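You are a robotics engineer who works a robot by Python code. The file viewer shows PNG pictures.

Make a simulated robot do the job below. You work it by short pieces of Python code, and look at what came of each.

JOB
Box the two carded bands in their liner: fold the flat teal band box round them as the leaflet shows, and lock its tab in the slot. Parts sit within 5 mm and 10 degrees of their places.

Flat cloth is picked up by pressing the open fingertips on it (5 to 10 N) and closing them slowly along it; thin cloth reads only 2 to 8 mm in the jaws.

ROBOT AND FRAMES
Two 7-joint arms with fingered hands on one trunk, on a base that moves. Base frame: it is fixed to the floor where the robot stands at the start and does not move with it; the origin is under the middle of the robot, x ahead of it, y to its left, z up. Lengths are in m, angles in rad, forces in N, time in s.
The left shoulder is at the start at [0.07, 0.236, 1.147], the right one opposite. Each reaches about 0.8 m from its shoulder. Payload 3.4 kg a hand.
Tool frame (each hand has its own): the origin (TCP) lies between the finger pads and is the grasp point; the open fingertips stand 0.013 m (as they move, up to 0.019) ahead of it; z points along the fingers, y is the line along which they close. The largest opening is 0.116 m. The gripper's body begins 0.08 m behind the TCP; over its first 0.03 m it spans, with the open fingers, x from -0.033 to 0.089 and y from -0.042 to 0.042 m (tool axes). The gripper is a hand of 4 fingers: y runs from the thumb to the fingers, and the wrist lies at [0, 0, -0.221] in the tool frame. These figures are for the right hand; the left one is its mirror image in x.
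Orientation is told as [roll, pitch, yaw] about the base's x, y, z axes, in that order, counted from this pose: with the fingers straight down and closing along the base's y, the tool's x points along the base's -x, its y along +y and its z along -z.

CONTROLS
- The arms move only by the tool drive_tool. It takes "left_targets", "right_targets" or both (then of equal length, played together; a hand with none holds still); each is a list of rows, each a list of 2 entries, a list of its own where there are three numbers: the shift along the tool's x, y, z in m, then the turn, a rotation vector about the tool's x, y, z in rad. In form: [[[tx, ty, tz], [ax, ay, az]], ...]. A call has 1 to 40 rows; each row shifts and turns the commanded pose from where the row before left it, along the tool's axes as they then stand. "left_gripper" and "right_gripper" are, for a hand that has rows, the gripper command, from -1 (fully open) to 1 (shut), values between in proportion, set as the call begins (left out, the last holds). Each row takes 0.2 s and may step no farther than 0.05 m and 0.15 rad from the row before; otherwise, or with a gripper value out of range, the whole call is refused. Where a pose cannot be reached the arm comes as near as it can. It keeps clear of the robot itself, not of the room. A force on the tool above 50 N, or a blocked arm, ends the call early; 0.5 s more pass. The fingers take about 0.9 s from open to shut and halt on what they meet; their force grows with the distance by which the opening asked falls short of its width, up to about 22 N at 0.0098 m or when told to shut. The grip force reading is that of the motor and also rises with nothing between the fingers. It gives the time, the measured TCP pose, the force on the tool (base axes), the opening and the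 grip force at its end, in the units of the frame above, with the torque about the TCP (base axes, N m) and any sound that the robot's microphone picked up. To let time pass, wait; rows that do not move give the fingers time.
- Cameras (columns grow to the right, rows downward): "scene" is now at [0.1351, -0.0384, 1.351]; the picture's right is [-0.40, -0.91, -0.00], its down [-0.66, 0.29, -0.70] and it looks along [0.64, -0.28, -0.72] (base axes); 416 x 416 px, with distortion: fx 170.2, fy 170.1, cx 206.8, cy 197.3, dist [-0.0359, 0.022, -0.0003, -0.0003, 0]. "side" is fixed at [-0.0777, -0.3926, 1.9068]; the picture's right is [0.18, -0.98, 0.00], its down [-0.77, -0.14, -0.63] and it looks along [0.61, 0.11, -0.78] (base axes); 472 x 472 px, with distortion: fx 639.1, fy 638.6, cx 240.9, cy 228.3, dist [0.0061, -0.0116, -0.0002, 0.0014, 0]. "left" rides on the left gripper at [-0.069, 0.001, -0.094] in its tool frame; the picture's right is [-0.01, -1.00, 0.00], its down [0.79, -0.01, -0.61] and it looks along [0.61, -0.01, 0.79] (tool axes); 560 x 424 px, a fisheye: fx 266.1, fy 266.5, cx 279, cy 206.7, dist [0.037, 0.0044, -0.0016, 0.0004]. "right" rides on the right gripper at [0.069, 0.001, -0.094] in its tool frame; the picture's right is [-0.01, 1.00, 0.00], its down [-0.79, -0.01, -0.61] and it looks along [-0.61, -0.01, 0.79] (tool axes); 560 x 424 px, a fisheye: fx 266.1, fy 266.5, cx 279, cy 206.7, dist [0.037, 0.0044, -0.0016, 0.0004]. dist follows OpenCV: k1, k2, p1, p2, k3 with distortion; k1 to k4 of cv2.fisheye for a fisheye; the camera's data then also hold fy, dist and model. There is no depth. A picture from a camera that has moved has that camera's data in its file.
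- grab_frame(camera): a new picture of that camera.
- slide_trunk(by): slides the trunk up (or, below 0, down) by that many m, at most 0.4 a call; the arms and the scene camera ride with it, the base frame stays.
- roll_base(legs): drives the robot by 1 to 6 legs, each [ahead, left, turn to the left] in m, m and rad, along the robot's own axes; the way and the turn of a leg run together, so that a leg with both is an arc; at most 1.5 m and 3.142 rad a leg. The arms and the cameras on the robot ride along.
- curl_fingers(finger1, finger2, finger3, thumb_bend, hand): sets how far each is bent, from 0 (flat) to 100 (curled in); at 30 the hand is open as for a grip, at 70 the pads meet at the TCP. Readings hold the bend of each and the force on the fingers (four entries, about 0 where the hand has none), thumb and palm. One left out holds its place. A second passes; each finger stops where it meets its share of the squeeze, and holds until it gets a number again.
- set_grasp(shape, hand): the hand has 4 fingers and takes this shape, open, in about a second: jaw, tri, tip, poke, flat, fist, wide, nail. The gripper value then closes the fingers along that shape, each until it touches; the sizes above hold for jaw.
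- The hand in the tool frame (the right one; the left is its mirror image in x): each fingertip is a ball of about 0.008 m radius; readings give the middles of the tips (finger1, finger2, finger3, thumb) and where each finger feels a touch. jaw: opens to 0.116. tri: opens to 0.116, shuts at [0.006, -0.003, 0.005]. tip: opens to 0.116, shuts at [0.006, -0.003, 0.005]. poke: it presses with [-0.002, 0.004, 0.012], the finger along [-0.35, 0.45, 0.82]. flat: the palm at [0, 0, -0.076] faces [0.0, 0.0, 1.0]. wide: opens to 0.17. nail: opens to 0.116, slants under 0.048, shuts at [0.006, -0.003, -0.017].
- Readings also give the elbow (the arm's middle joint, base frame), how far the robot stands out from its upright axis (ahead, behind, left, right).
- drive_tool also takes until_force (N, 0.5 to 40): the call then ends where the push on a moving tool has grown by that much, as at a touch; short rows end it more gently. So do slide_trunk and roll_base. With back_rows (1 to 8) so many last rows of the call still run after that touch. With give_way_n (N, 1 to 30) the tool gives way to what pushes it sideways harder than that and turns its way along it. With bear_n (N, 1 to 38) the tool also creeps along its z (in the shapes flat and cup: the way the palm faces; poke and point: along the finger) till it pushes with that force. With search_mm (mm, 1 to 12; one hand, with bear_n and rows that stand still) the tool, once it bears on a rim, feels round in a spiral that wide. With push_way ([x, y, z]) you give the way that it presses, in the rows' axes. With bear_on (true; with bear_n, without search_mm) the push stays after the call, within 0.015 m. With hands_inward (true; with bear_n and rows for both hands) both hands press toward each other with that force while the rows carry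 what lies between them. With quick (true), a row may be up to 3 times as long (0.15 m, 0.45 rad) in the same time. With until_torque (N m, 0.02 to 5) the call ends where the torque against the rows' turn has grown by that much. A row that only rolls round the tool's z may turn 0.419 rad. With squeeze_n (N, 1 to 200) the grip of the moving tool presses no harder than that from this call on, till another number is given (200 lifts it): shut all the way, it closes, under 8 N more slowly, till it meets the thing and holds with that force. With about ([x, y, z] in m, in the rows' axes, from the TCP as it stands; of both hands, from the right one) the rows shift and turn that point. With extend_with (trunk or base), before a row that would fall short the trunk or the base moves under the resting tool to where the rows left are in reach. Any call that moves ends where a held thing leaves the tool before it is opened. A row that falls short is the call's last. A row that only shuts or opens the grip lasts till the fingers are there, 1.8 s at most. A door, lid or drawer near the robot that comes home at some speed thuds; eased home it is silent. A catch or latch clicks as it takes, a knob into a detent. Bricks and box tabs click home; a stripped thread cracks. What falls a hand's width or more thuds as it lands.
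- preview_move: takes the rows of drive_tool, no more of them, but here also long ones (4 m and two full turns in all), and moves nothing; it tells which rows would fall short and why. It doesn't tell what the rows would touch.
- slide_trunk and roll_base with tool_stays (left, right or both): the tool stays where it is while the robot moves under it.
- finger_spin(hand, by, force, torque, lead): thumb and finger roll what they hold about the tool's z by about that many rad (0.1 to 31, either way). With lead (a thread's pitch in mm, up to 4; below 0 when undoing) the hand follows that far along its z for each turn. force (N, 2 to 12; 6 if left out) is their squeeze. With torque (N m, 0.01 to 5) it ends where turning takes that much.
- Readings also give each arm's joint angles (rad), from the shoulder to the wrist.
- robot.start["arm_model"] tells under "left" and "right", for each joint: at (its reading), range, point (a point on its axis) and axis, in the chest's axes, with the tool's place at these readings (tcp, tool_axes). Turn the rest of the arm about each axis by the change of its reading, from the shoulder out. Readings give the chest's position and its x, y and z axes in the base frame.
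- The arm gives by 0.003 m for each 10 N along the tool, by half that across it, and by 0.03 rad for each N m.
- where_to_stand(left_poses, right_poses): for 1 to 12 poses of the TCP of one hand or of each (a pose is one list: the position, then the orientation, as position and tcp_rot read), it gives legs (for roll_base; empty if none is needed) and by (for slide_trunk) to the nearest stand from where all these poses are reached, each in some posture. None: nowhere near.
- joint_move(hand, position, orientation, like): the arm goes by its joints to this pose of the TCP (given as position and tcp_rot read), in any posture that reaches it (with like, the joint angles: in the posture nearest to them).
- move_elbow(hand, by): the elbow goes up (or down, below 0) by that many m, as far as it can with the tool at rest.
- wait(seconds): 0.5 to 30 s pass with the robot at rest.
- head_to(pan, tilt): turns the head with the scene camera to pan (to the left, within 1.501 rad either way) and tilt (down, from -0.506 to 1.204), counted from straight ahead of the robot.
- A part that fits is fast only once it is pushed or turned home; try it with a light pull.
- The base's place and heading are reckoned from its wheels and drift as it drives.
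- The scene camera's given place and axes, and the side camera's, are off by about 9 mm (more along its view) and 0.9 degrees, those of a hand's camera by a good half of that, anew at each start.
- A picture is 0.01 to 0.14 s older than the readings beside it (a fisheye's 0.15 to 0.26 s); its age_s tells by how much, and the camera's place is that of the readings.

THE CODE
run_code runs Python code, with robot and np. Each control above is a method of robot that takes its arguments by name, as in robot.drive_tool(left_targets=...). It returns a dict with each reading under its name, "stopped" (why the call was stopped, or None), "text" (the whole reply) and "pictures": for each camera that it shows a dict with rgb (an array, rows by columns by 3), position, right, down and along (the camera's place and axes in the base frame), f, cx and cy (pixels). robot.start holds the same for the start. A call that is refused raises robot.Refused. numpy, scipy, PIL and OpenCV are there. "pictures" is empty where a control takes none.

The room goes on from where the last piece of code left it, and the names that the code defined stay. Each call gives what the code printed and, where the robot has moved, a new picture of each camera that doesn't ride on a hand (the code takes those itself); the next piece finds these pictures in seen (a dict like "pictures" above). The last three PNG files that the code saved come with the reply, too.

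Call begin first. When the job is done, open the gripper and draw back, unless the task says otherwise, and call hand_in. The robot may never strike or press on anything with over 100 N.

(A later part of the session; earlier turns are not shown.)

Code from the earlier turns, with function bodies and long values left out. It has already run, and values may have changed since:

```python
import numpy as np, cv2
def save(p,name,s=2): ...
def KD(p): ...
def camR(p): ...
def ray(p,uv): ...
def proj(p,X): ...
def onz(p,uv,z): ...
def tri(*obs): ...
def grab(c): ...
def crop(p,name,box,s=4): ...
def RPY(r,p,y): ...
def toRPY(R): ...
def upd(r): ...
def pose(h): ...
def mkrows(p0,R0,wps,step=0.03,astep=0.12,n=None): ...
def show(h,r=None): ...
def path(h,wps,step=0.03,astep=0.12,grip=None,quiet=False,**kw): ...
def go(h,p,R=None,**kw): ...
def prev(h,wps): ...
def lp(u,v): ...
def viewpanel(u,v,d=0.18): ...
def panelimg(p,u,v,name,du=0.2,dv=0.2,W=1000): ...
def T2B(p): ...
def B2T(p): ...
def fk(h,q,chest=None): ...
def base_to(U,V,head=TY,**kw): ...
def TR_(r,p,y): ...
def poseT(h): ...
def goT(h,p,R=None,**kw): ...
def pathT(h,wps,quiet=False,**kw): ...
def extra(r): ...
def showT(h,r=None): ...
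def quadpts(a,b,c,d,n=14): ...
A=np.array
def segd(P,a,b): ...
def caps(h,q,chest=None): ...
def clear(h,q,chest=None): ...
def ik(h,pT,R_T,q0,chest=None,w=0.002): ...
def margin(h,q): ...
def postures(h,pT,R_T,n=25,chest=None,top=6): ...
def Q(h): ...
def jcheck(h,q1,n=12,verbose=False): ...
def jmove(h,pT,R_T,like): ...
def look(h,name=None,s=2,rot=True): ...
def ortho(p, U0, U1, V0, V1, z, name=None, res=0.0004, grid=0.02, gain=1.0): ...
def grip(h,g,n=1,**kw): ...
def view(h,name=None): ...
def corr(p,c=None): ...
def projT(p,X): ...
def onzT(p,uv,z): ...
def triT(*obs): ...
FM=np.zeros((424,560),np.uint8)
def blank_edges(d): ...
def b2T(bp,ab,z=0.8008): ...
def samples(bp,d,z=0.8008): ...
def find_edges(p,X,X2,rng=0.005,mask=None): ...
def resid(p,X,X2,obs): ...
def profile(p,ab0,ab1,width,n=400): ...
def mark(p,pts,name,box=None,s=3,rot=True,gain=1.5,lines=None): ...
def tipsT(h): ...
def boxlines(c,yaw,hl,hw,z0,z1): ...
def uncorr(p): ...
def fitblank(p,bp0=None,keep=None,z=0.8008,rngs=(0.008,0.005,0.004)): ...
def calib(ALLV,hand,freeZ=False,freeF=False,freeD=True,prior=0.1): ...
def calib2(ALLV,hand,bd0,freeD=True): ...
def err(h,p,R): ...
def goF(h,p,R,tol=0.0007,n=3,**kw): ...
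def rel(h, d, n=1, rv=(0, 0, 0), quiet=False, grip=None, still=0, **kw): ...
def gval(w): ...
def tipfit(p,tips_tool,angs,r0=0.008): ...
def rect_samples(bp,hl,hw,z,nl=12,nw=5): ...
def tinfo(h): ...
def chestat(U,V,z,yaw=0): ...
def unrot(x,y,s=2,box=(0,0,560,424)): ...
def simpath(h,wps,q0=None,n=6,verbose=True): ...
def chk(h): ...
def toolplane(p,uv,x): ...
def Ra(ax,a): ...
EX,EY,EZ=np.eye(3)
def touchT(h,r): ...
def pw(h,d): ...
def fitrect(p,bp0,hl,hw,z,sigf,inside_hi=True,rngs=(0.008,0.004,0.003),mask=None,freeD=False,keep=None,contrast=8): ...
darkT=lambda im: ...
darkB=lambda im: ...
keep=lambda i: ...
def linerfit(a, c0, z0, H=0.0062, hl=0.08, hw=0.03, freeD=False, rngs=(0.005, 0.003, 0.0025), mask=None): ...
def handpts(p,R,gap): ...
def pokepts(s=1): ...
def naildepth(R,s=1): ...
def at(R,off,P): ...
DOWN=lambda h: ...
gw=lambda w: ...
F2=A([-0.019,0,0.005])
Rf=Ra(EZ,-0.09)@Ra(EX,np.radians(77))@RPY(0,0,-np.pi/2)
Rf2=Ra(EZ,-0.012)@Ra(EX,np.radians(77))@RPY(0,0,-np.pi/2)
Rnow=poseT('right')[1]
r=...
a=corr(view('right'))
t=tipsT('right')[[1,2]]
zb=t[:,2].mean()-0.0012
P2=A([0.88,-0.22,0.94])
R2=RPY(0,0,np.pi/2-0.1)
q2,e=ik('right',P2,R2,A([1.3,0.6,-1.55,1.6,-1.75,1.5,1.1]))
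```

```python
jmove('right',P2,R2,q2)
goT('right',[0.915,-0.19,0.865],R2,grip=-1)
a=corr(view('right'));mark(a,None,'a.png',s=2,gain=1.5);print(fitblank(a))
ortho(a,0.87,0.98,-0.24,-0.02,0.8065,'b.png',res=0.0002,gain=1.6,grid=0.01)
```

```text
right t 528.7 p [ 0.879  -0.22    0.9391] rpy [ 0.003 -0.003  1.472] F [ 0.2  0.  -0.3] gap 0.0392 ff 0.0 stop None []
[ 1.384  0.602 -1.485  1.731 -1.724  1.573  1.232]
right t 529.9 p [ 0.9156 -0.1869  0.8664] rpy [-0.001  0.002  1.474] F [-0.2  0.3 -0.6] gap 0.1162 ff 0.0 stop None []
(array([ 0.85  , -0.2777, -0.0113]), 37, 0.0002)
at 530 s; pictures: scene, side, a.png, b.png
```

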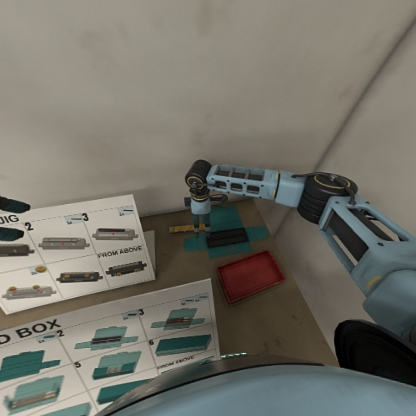

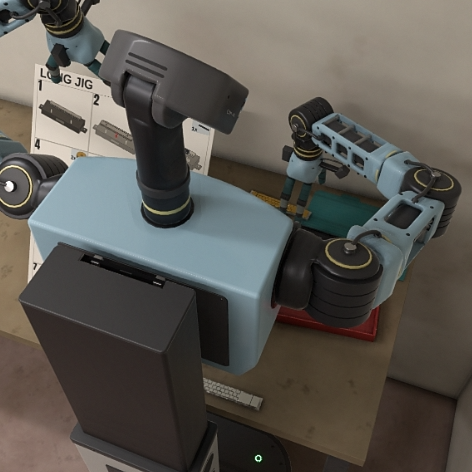

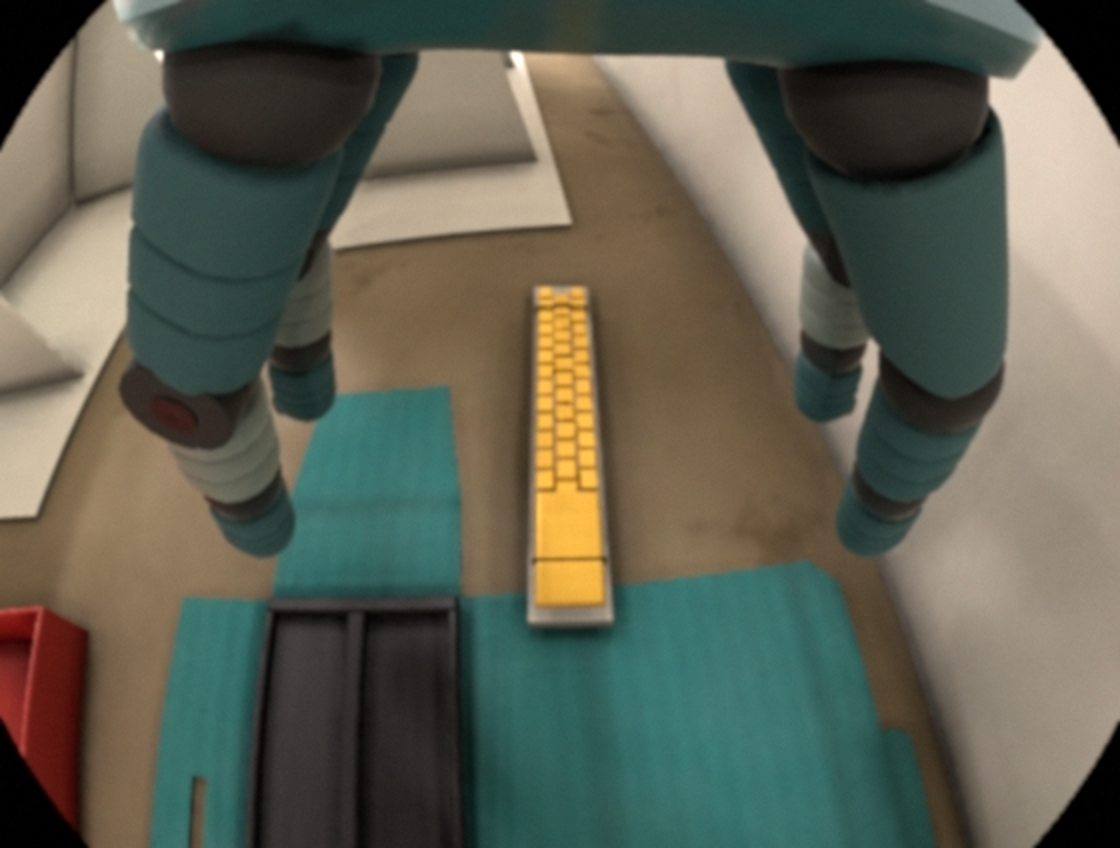

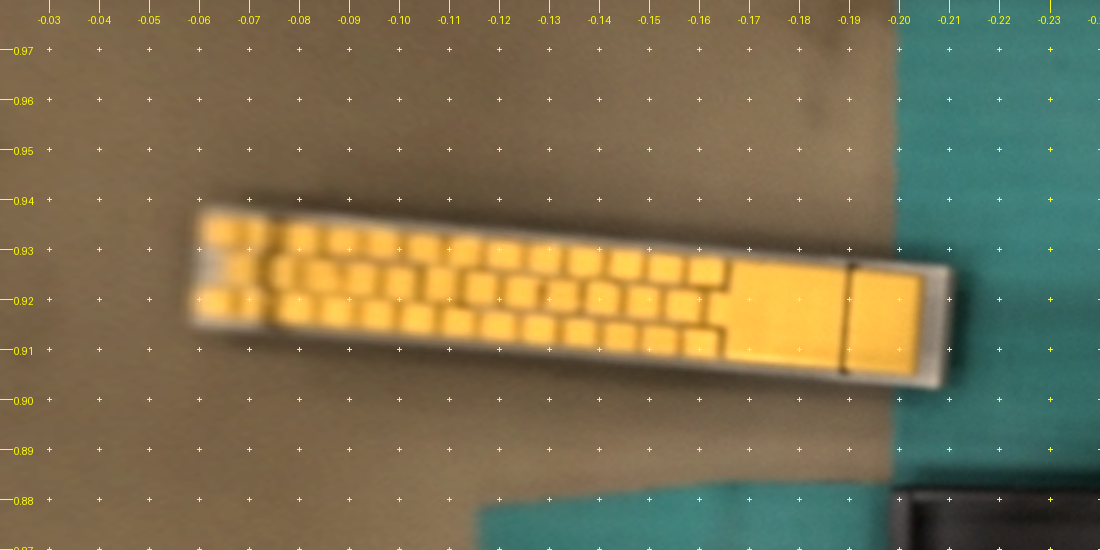

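```python
def cage(h,U,V,yaw,zs=0.0,w=0.034):
    R=RPY(0,0,np.pi/2+yaw)
    goT(h,[U,V,0.84+zs],R,grip=gval(w),squeeze_n=200,quiet=True);grip(h,gval(w),n=1)
    goF(h,[U,V,0.826+zs],R,n=2)
    r=rel(h,[0,0,-0.016],n=10,until_force=2,quiet=True)
    r=grip(h,1,n=4,squeeze_n=1.8,bear_n=1.5);return r
def uncage(h,w=0.034):
    grip(h,gval(w),n=2,squeeze_n=200);rel(h,[0,0,0.018],n=3)
cage('right',0.9235,-0.10,-0.08)
r=rel('right',[0.002,-0.065,0],n=12,rv=[0,0,0.05],bear_n=1.5)
uncage('right')
goT('right',[0.922,-0.245,0.845],RPY(0,0,np.pi/2))
a=corr(view('right'));mark(a,None,'a.png',s=2,gain=1.5)
ortho(a,0.87,0.98,-0.30,-0.10,0.8065,'b.png',res=0.0002,gain=1.6,grid=0.01)
```

```text
right t 532.9 p [ 0.9234 -0.1015  0.841 ] rpy [0.002 0.004 1.489] F [-0.1 -0.6 -1.2] gap 0.0334 ff 0.0 stop None ['left_mean force: [0.03, 0.04, 0.03]', 'right_mean force: [0.09, 0.08, 0.14]']
right t 535.6 p [ 0.9226 -0.0995  0.8261] rpy [ 0.002 -0.002  1.489] F [ 1.   0.7 -0.9] gap 0.0334 ff 0.1 stop None []
right t 539.8 p [ 0.923  -0.0997  0.8152] rpy [ 0.003 -0.001  1.492] F [-1.  -0.9  1.4] gap 0.0183 ff 2.1 stop None ['left_mean force: [-0.07, 0.03, 0.06]', 'right_mean force: [0.25, -0.2, 2.24]', 'right_touch: [[0.0196, 0.0114, 0.0073], [-0.0195, 0.0123, 0.0081], [-0.018, -0.0118, 0.0078], [0.0191, -0.0114, 0.0078]]']
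right t 542.9 p [ 0.9262 -0.1642  0.8146] rpy [0.002 0.002 1.543] F [-0.8  2.2  2. ] gap 0.0181 ff 1.3 stop None ['right_touch: [[0.0207, 0.013, 0.0072], [-0.0176, 0.0104, 0.0089], [-0.0194, -0.0115, 0.0081], [0.019, -0.0116, 0.0086]]']
right t 544.0 p [ 0.9255 -0.1664  0.8151] rpy [0.002 0.002 1.543] F [-0.6 -0.3  0.8] gap 0.0337 ff 0.2 stop None ['left_mean force: [-0.18, -0.33, 0.1]', 'right_mean force: [0.12, 0.39, 0.84]']
right t 545.1 p [ 0.924  -0.1668  0.8318] rpy [0.    0.    1.543] F [-0.1 -0.4  0. ] gap 0.0338 ff 0.1 stop None []
right t 546.2 p [ 0.9196 -0.2448  0.8472] rpy [-0.001  0.     1.569] F [-0.5  0.4  0. ] gap 0.0338 ff 0.0 stop None []
at 547 s; pictures: scene, side, a.png, b.png
```

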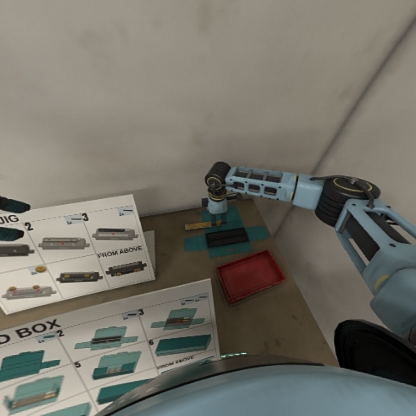

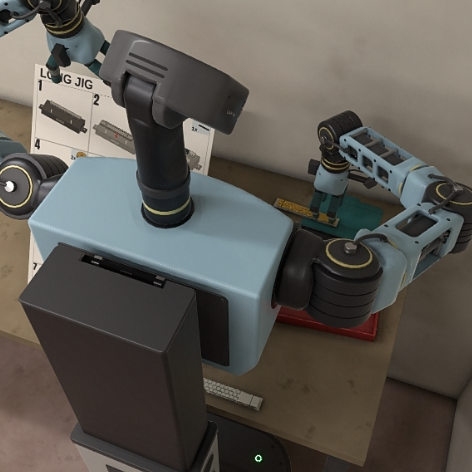

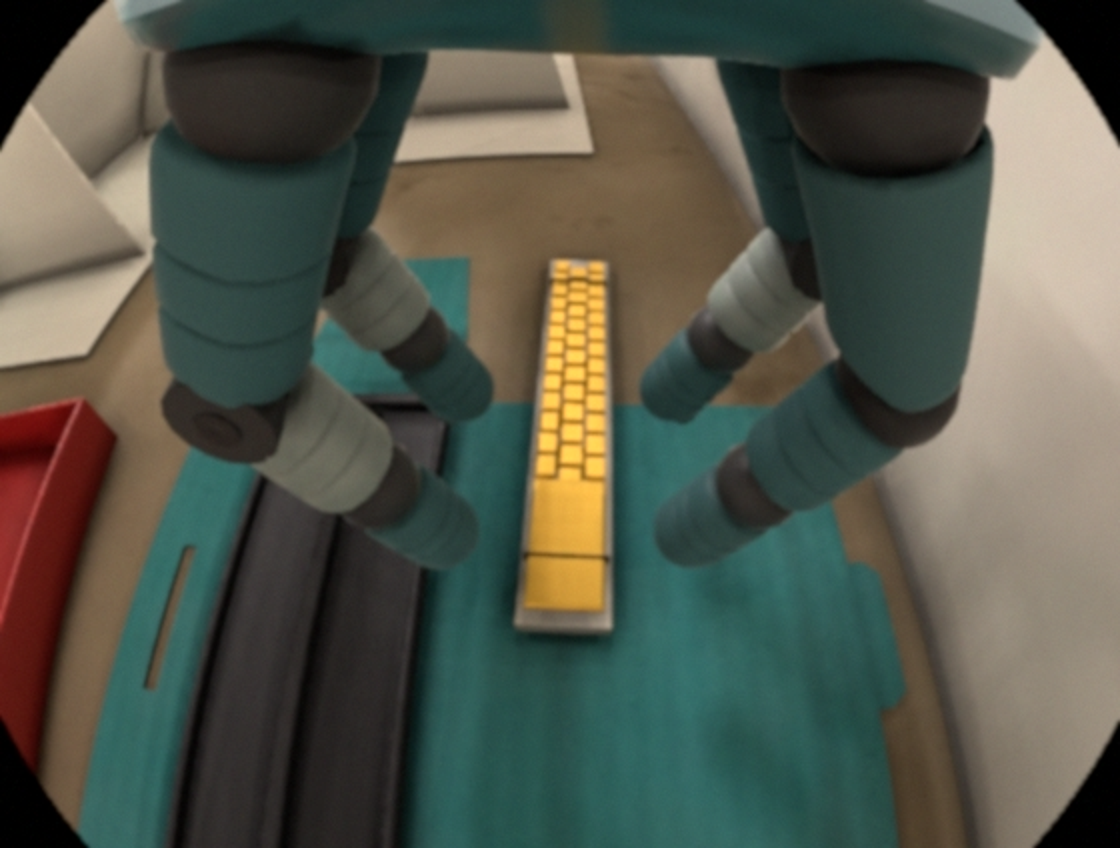

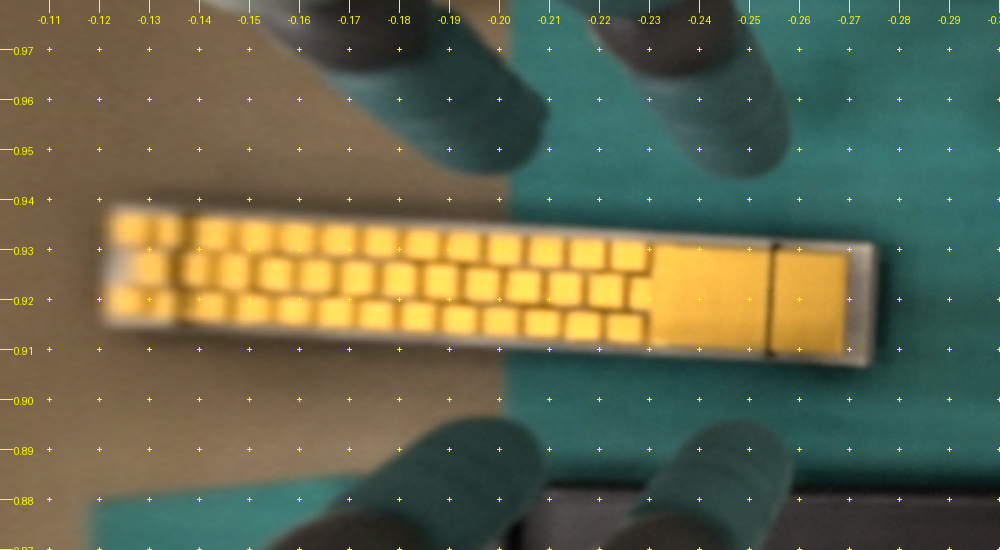

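```python
cage('right',0.9215,-0.232,-0.05,zs=0.0012)
r=rel('right',[0.004,-0.10,0],n=14,rv=[0,0,0.05],bear_n=1.5);print(touchT('right',r))
r=rel('right',[0.0,-0.09,0],n=16,bear_n=1.5);print(touchT('right',r))
uncage('right')
goT('right',[0.925,-0.42,0.85],RPY(0,0,np.pi/2))
a=corr(view('right'));mark(a,None,'a.png',s=2,gain=1.5)
ortho(a,0.87,0.98,-0.49,-0.29,0.806,'b.png',res=0.0002,gain=1.6,grid=0.01);print(fitblank(a))
```

```text
right t 547.9 p [ 0.9234 -0.2305  0.8406] rpy [0.004 0.002 1.525] F [ 0.1  0.5 -0.7] gap 0.0338 ff 0.1 stop None ['left_mean force: [0.27, -0.14, -0.48]', 'right_mean force: [0.39, 0.49, 0.2]']
right t 549.7 p [ 0.921  -0.2324  0.8284] rpy [ 0.006 -0.004  1.525] F [0.1 0.1 0.1] gap 0.0338 ff 0.0 stop None []
right t 553.7 p [ 0.9214 -0.2315  0.8173] rpy [ 0.006 -0.004  1.525] F [ 0.  -1.1  1.9] gap 0.0192 ff 1.4 stop None ['left_mean force: [-0.1, 0.03, 0.06]', 'right_mean force: [0.16, -0.48, 1.53]', 'right_touch: [[0.0185, 0.012, 0.0081], [-0.019, 0.0118, 0.0077], [-0.0196, -0.0123, 0.0085], [0.0187, -0.0118, 0.0079]]']
right t 557.2 p [ 0.926  -0.3318  0.816 ] rpy [0.001 0.    1.575] F [-0.1 -0.   2.3] gap 0.0191 ff 2.2 stop None ['right_touch: [[0.0196, 0.0122, 0.0085], [-0.0184, 0.0117, 0.0087], [-0.0188, -0.012, 0.0085], [0.0188, -0.0117, 0.0086]]']
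[[0.9139, -0.3514, 0.8075], [0.9142, -0.3134, 0.8073], [0.9379, -0.3129, 0.8075], [0.9378, -0.3505, 0.8074]]
right t 560.9 p [ 0.926  -0.4209  0.816 ] rpy [ 0.001 -0.001  1.577] F [0.  0.4 1.5] gap 0.0185 ff 1.8 stop None ['right_touch: [[0.0185, 0.0112, 0.0088], [-0.0184, 0.0111, 0.0091], [-0.0185, -0.0119, 0.0083], [0.0188, -0.0107, 0.0081]]']
[[0.9149, -0.4394, 0.8072], [0.9148, -0.4025, 0.8069], [0.9378, -0.4023, 0.8077], [0.9368, -0.4396, 0.8079]]
right t 562.8 p [ 0.9262 -0.4203  0.8158] rpy [0.001 0.    1.577] F [-0.1  0.9 -0.4] gap 0.0337 ff 0.0 stop None ['left_mean force: [0.02, 0.07, -0.07]', 'right_mean force: [-0.02, 0.42, 0.47]']
right t 563.9 p [ 0.9268 -0.4199  0.8334] rpy [0.001 0.    1.577] F [-0.6 -0.4 -0.1] gap 0.0333 ff 0.0 stop None []
right t 564.5 p [ 0.9247 -0.4216  0.8493] rpy [ 0.    -0.001  1.567] F [ 0.1  0.1 -0.4] gap 0.0333 ff 0.0 stop None []
(array([ 0.8521, -0.277 , -0.0138]), 34, 0.00035)
at 565 s; pictures: scene, side, a.png, b.png
```

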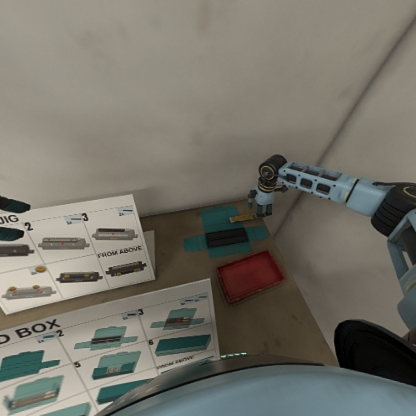

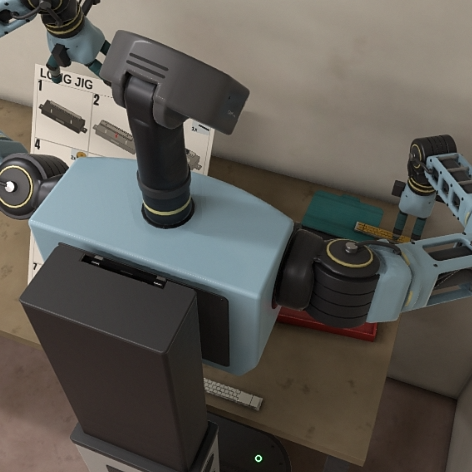

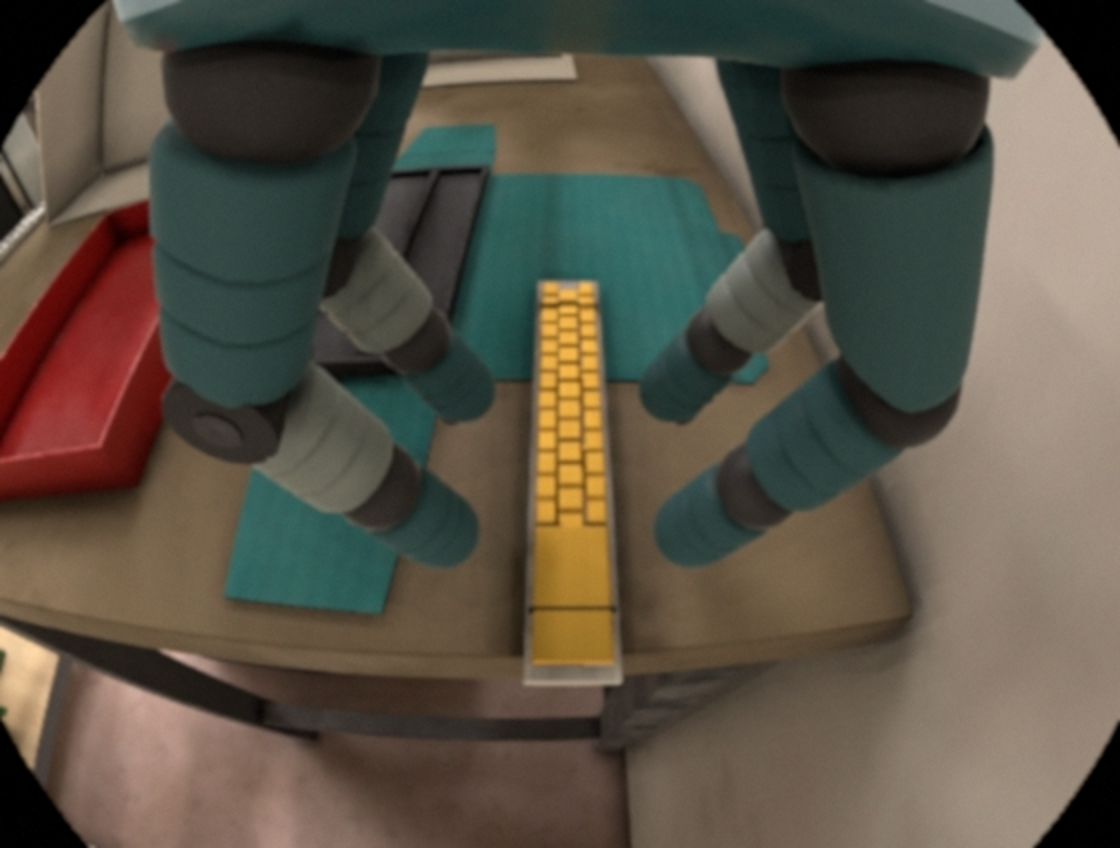

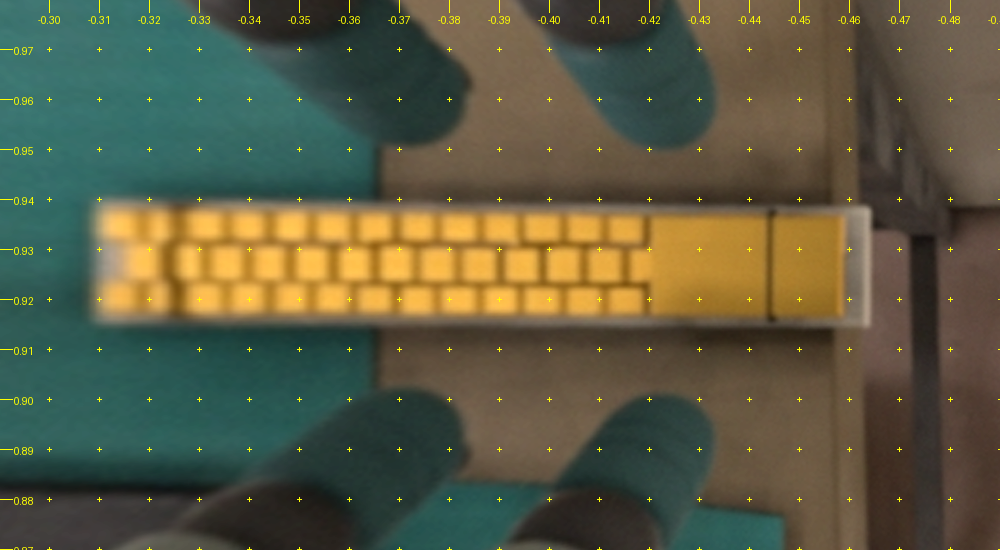

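```python
cage('right',0.927,-0.387,0.0)
r=rel('right',[0,-0.045,0],n=14,bear_n=1.5);print(touchT('right',r))
uncage('right',0.036)
RG=RPY(0,0,np.pi/2)
goF('right',[0.927,-0.483,0.833],RG)
a=corr(view('right'));mark(a,tipsT('right'),'a.png',s=2,gain=1.5)
ortho(a,0.87,0.98,-0.53,-0.33,0.8055,'b.png',res=0.0002,gain=1.6,grid=0.01)
```

```text
right t 566.2 p [ 0.9266 -0.3857  0.841 ] rpy [0.005 0.    1.567] F [ 0.4 -0.2  0.1] gap 0.0333 ff 0.1 stop None ['left_mean force: [-0.48, -0.15, -0.14]', 'right_mean force: [-0.16, -0.02, -0.09]']
right t 568.1 p [ 0.9276 -0.3872  0.827 ] rpy [0.004 0.    1.567] F [ 0.  -0.1  0.2] gap 0.0333 ff 0.1 stop None []
right t 572.1 p [ 0.9271 -0.3881  0.8148] rpy [0.005 0.    1.567] F [0.9 0.8 1.1] gap 0.0202 ff 1.7 stop None ['left_mean force: [0.22, 0.01, -0.19]', 'right_mean force: [-0.03, -0.46, 1.29]', 'right_touch: [[0.0178, 0.0122, 0.0079], [-0.0191, 0.0119, 0.007], [-0.0185, -0.0122, 0.0075], [0.0189, -0.0119, 0.0079]]']
right t 575.4 p [ 0.9272 -0.4324  0.8145] rpy [0.005 0.    1.567] F [0.3 1.1 0.6] gap 0.0202 ff 1.6 stop None ['right_touch: [[0.0176, 0.0116, 0.0083], [-0.0186, 0.0113, 0.0068], [-0.0188, -0.0113, 0.007], [0.0189, -0.0114, 0.0085]]']
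[[0.9154, -0.4499, 0.8063], [0.9159, -0.4137, 0.8078], [0.9385, -0.4136, 0.8074], [0.9384, -0.4513, 0.8059]]
right t 576.9 p [ 0.9271 -0.4326  0.8144] rpy [0.005 0.    1.567] F [0.9 0.2 0.7] gap 0.0367 ff 0.1 stop None ['left_mean force: [-0.12, -0.06, -0.07]', 'right_mean force: [-0.03, 0.04, 1.18]', 'right_touch: [-, [-0.0226, 0.029, 0.0139], -, [0.0157, -0.0279, 0.0141]]']
right t 578.1 p [ 0.9264 -0.433   0.832 ] rpy [0.005 0.    1.567] F [-0.8  0.1  0. ] gap 0.0363 ff 0.1 stop None []
right t 580.9 p [ 0.9246 -0.484   0.8321] rpy [ 0.009 -0.003  1.567] F [-0.9  0.3  0.1] gap 0.0363 ff 0.0 stop None []
at 581 s; pictures: scene, side, a.png, b.png
```

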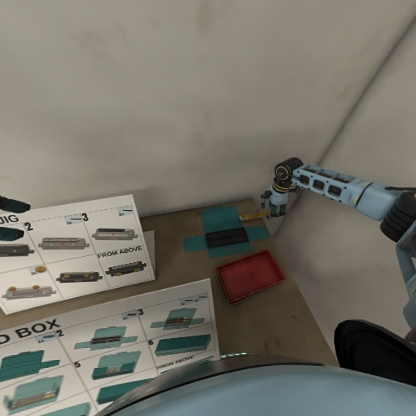

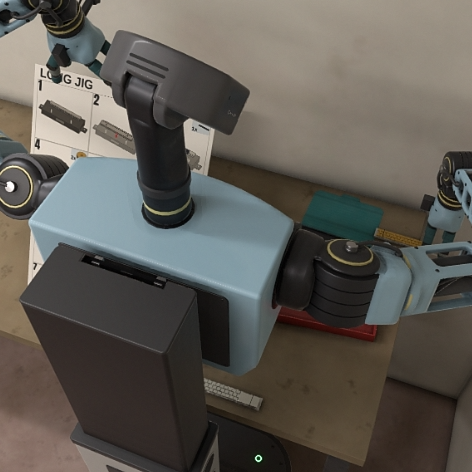

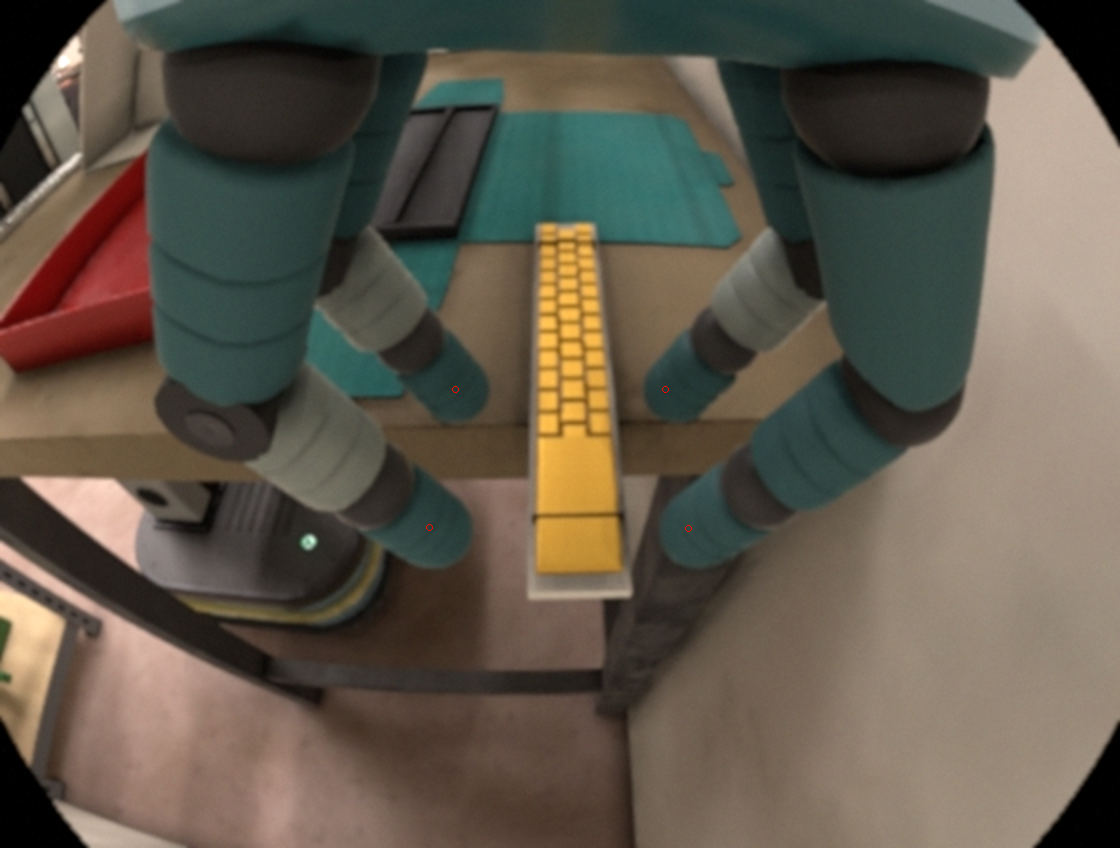

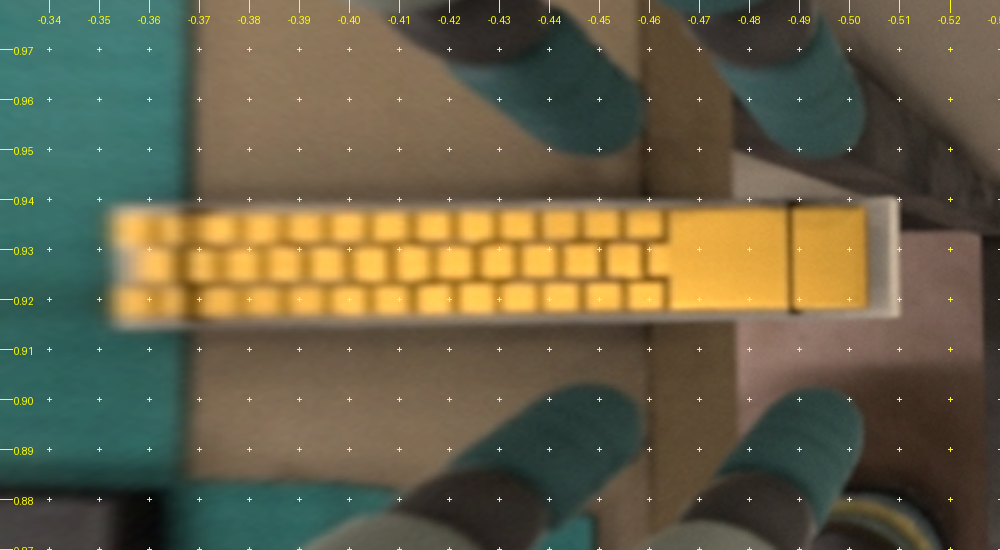

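```python
goT('right',[0.90,-0.42,0.86],RG,quiet=True)
goF('right',[0.838,-0.328,0.84],RG,grip=-1)
a=corr(view('right'));bp=fitblank(a);print(bp);lf=linerfit(a,A([0.854,-0.277,np.pi/2-0.012]),0.8012,mask=FM,hl=0.0805,hw=0.0303);print(lf)
ortho(a,0.81,0.90,-0.37,-0.185,0.8074,'b.png',res=0.00015,gain=2.4,grid=0.01)
goF('right',[0.86,-0.277,0.86],RPY(0,0,0))
b=corr(view('right'));bp=fitblank(b);print(bp);lf=linerfit(b,A([0.854,-0.277,np.pi/2-0.012]),0.8012,mask=FM,hl=0.0805,hw=0.0303);print(lf)
ortho(b,0.81,0.90,-0.37,-0.185,0.8074,'c.png',res=0.00015,gain=2.4,grid=0.01)
```

```text
right t 585.6 p [ 0.838  -0.3291  0.8407] rpy [0.002 0.001 1.579] F [-0.6 -0.   0.6] gap 0.1158 ff 0.1 stop None []
(array([ 0.8523, -0.2798, -0.0131]), 60, 0.00014)
(array([ 0.8535, -0.2793,  1.55  ,  0.0805,  0.0303]), 32, 0.0001)
right t 591.1 p [ 0.8606 -0.2778  0.8608] rpy [-0.004 -0.005  0.002] F [ 0.3 -1.6 -0.4] gap 0.1158 ff 0.1 stop None []
(array([ 0.852 , -0.2788, -0.0121]), 71, 0.00021)
(array([ 0.8535, -0.2787,  1.5528,  0.0805,  0.0303]), 32, 0.00014)
at 592 s; pictures: scene, side, b.png, c.png
```

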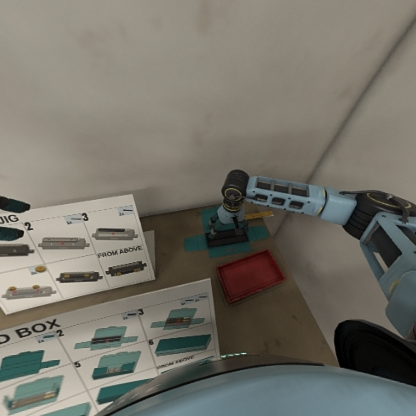

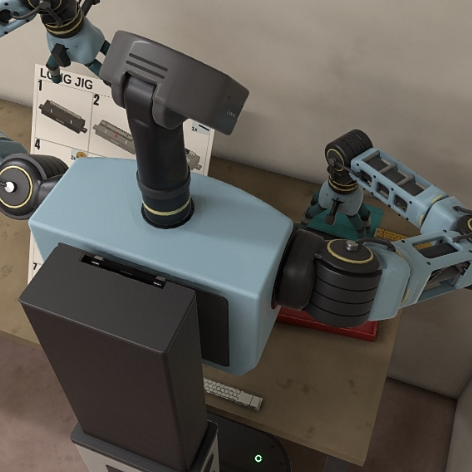

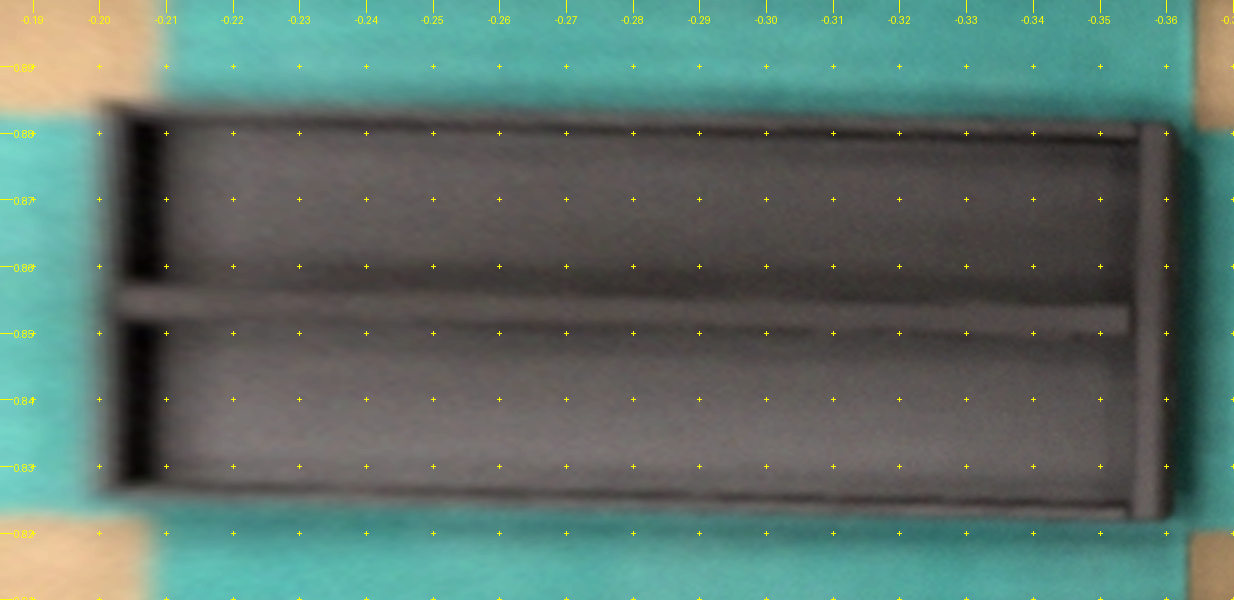

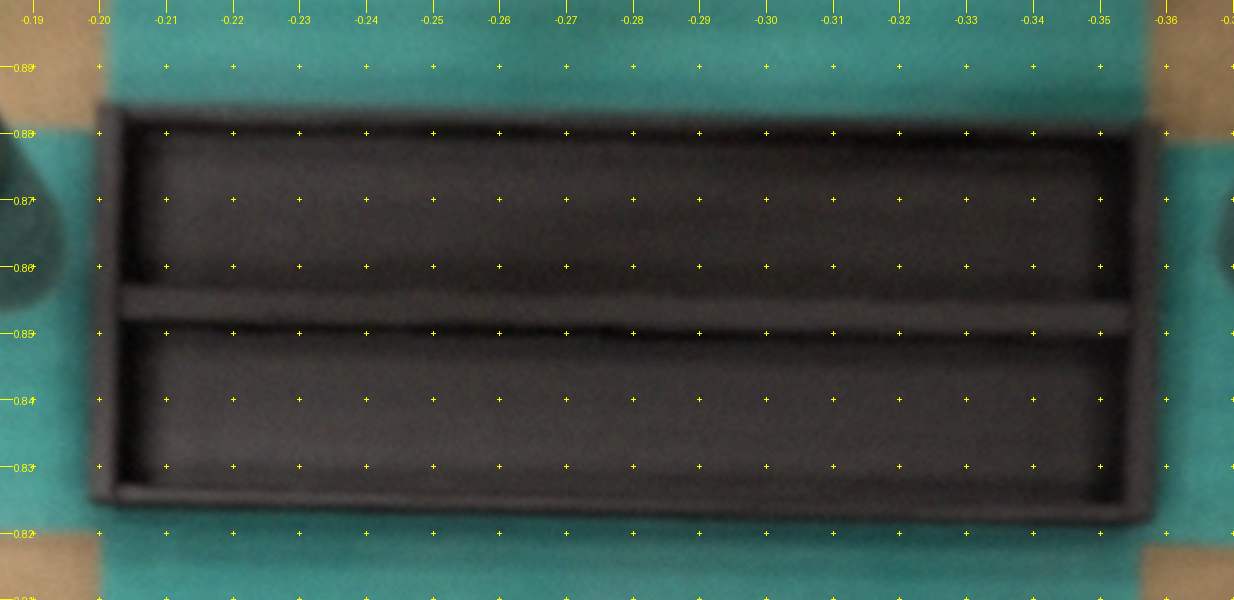

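```python
PK=A([0.8385,-0.2790]);PY=-0.018
goT('right',[0.90,-0.44,0.86],RG,grip=gval(0.036),quiet=True)
RG1=RPY(0,0,np.pi/2+0.008)
goF('right',[0.9272,-0.4825,0.822],RG1)
r=rel('right',[0,0,0.8066-poseT('right')[0][2]],n=8,until_force=2);tinfo('right')
assert not r['stopped']
r=grip('right',1,n=3,squeeze_n=7);tinfo('right')
a0=corr(view('right'));p0,R0_=poseT('right')
ortho(a0,0.90,0.96,-0.53,-0.33,0.8053,'b.png',res=0.00017,gain=1.6,grid=0.01)
r=rel('right',[0,0.004,0.022],n=3);tinfo('right');print(touchT('right',r))
a=corr(view('right'));mark(a,tipsT('right'),'a.png',s=2,gain=1.5)
```

```text
right t 597.4 p [ 0.9271 -0.4824  0.8224] rpy [-0.005  0.001  1.58 ] F [-0.6 -0.3 -0.1] gap 0.0355 ff 0.1 stop None []
right t 599.4 p [ 0.9269 -0.4833  0.8046] rpy [-0.003  0.001  1.58 ] F [0.7 0.  1.1] gap 0.0355 ff 0.1 stop None []
  tips [[0.9017, -0.5024, 0.7997], [0.9007, -0.4644, 0.799], [0.9525, -0.464, 0.8], [0.9521, -0.5021, 0.7996]] ff [0.0, 0.0, 0.0, 0.0, 0.1, 0.0]
right t 601.0 p [ 0.9268 -0.4834  0.8042] rpy [-0.003  0.003  1.58 ] F [-0.5  0.4  0.1] gap 0.0216 ff 6.9 stop None ['left_mean force: [0.01, -0.11, -0.22]', 'right_mean force: [0.23, 0.17, 0.08]', 'right_touch: [[0.0183, 0.0121, 0.0027], [-0.019, 0.0124, 0.0017], [-0.0186, -0.012, 0.003], [0.0188, -0.012, 0.0038]]']
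  tips [[0.9091, -0.5031, 0.8003], [0.9099, -0.4645, 0.7995], [0.9435, -0.4645, 0.8009], [0.9445, -0.5018, 0.8003]] ff [6.1, 5.9, 6.5, 0.0, 6.3, 0.0]
right t 602.6 p [ 0.9279 -0.478   0.8263] rpy [-0.005  0.003  1.58 ] F [-0.2  0.3 -0.6] gap 0.0215 ff 6.3 stop None ['right_touch: [[0.019, 0.0118, 0.0019], [-0.0186, 0.0116, 0.0022], [-0.0192, -0.0115, 0.0036], [0.019, -0.012, 0.0031]]']
  tips [[0.9102, -0.4977, 0.8224], [0.9111, -0.4591, 0.8216], [0.9447, -0.4591, 0.823], [0.9456, -0.4964, 0.8224]] ff [5.9, 6.2, 6.4, 0.0, 6.3, 0.1]
[[0.9163, -0.4971, 0.8244], [0.9162, -0.4595, 0.824], [0.9393, -0.4587, 0.8227], [0.9401, -0.4969, 0.8233]]
at 603 s; pictures: scene, side, b.png, a.png
```

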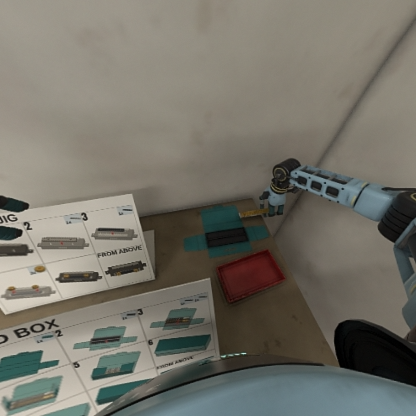

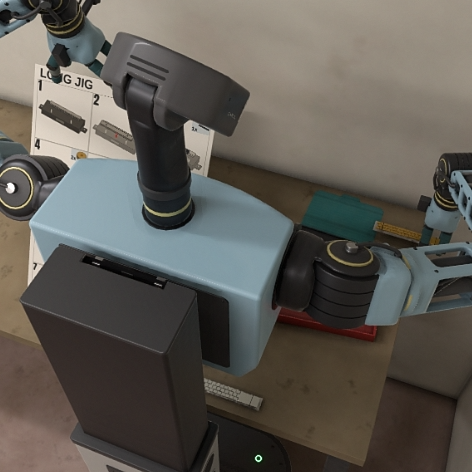

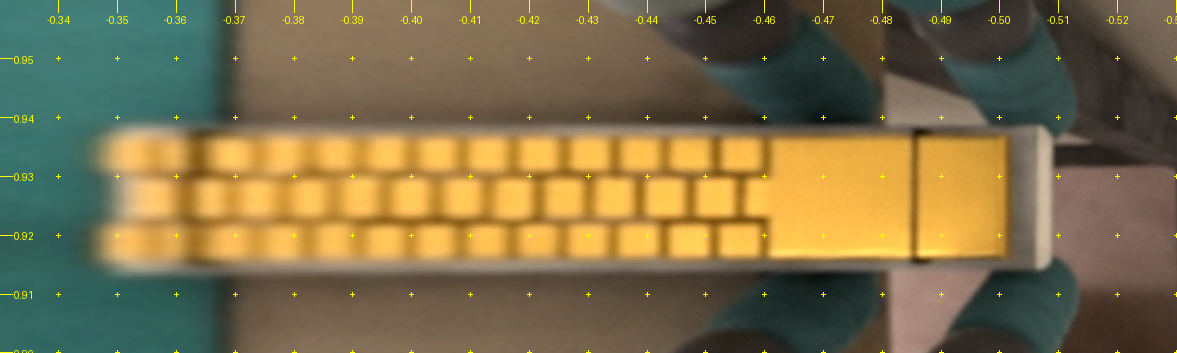

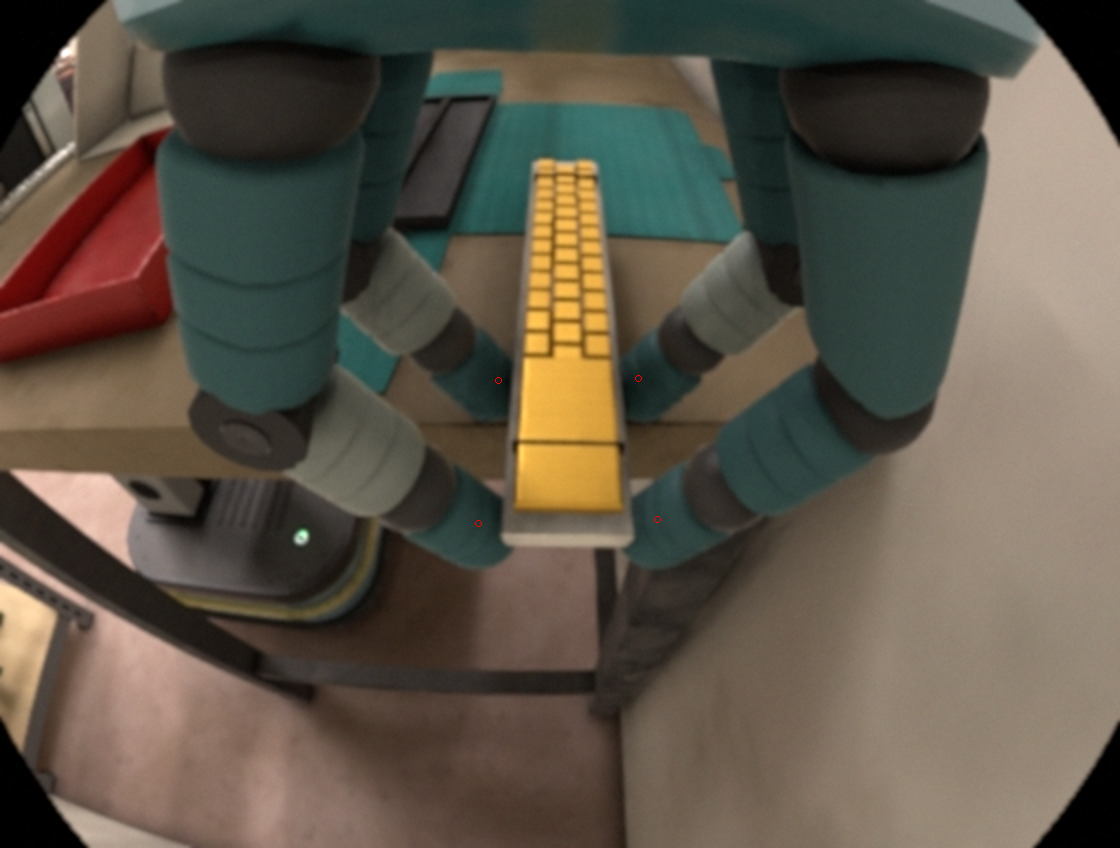

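```python
TAIL=A([-0.127,0,0.002])
Rt=Ra(EZ,PY)@Ra(EX,-0.145)@RPY(0,0,np.pi/2)
tl=A([PK[0]+0.0745*0.018,PK[1]+0.0725,0.8125])
pathT('right',[([0.86,-0.36,0.84],Rt),(at(Rt,TAIL,tl),Rt)],step=0.03,quiet=True)
goF('right',at(Rt,TAIL,tl),Rt,n=1);tinfo('right')
def bandlines(p,R,tail=TAIL,L=0.151,w=0.012,t=0.0053):
    q=A([[0,w,0],[0,-w,0],[L,-w,0],[L,w,0],[0,w,0]])+tail;q[:,2]+=(q[:,0]-tail[0])*0.01
    return [(q+[0,0,-t])@R.T+p]
def pocket(c,yaw,z=0.8074): return boxlines(c,np.pi/2+yaw,0.076,0.01275,z,z)[:1]
a=corr(view('right'));print(fitblank(a));p,R=poseT('right')
mark(a,None,'a.png',box=(190,120,370,380),s=4.2,gain=1.7,lines=bandlines(p,R)+pocket(PK,PY))
mark(a,None,'b.png',box=(190,120,370,380),s=4.2,gain=2.2)
```

```text
right t 606.3 p [ 0.8379 -0.3324  0.8335] rpy [-0.002  0.142  1.554] F [-0.6  0.8  0.1] gap 0.0049 ff 7.2 stop None ['right_touch: [-, [-0.0163, 0.0167, -0.0232], -, -]']
  tips [[0.8327, -0.3508, 0.8342], [0.8333, -0.3141, 0.8284], [0.8439, -0.3141, 0.828], [0.8444, -0.3523, 0.8322]] ff [0.1, 0.3, 0.0, 0.0, 0.0, 0.1]
(array([ 0.8525, -0.2772, -0.0129]), 42, 0.00015)
at 607 s; pictures: scene, side, a.png, b.png
```

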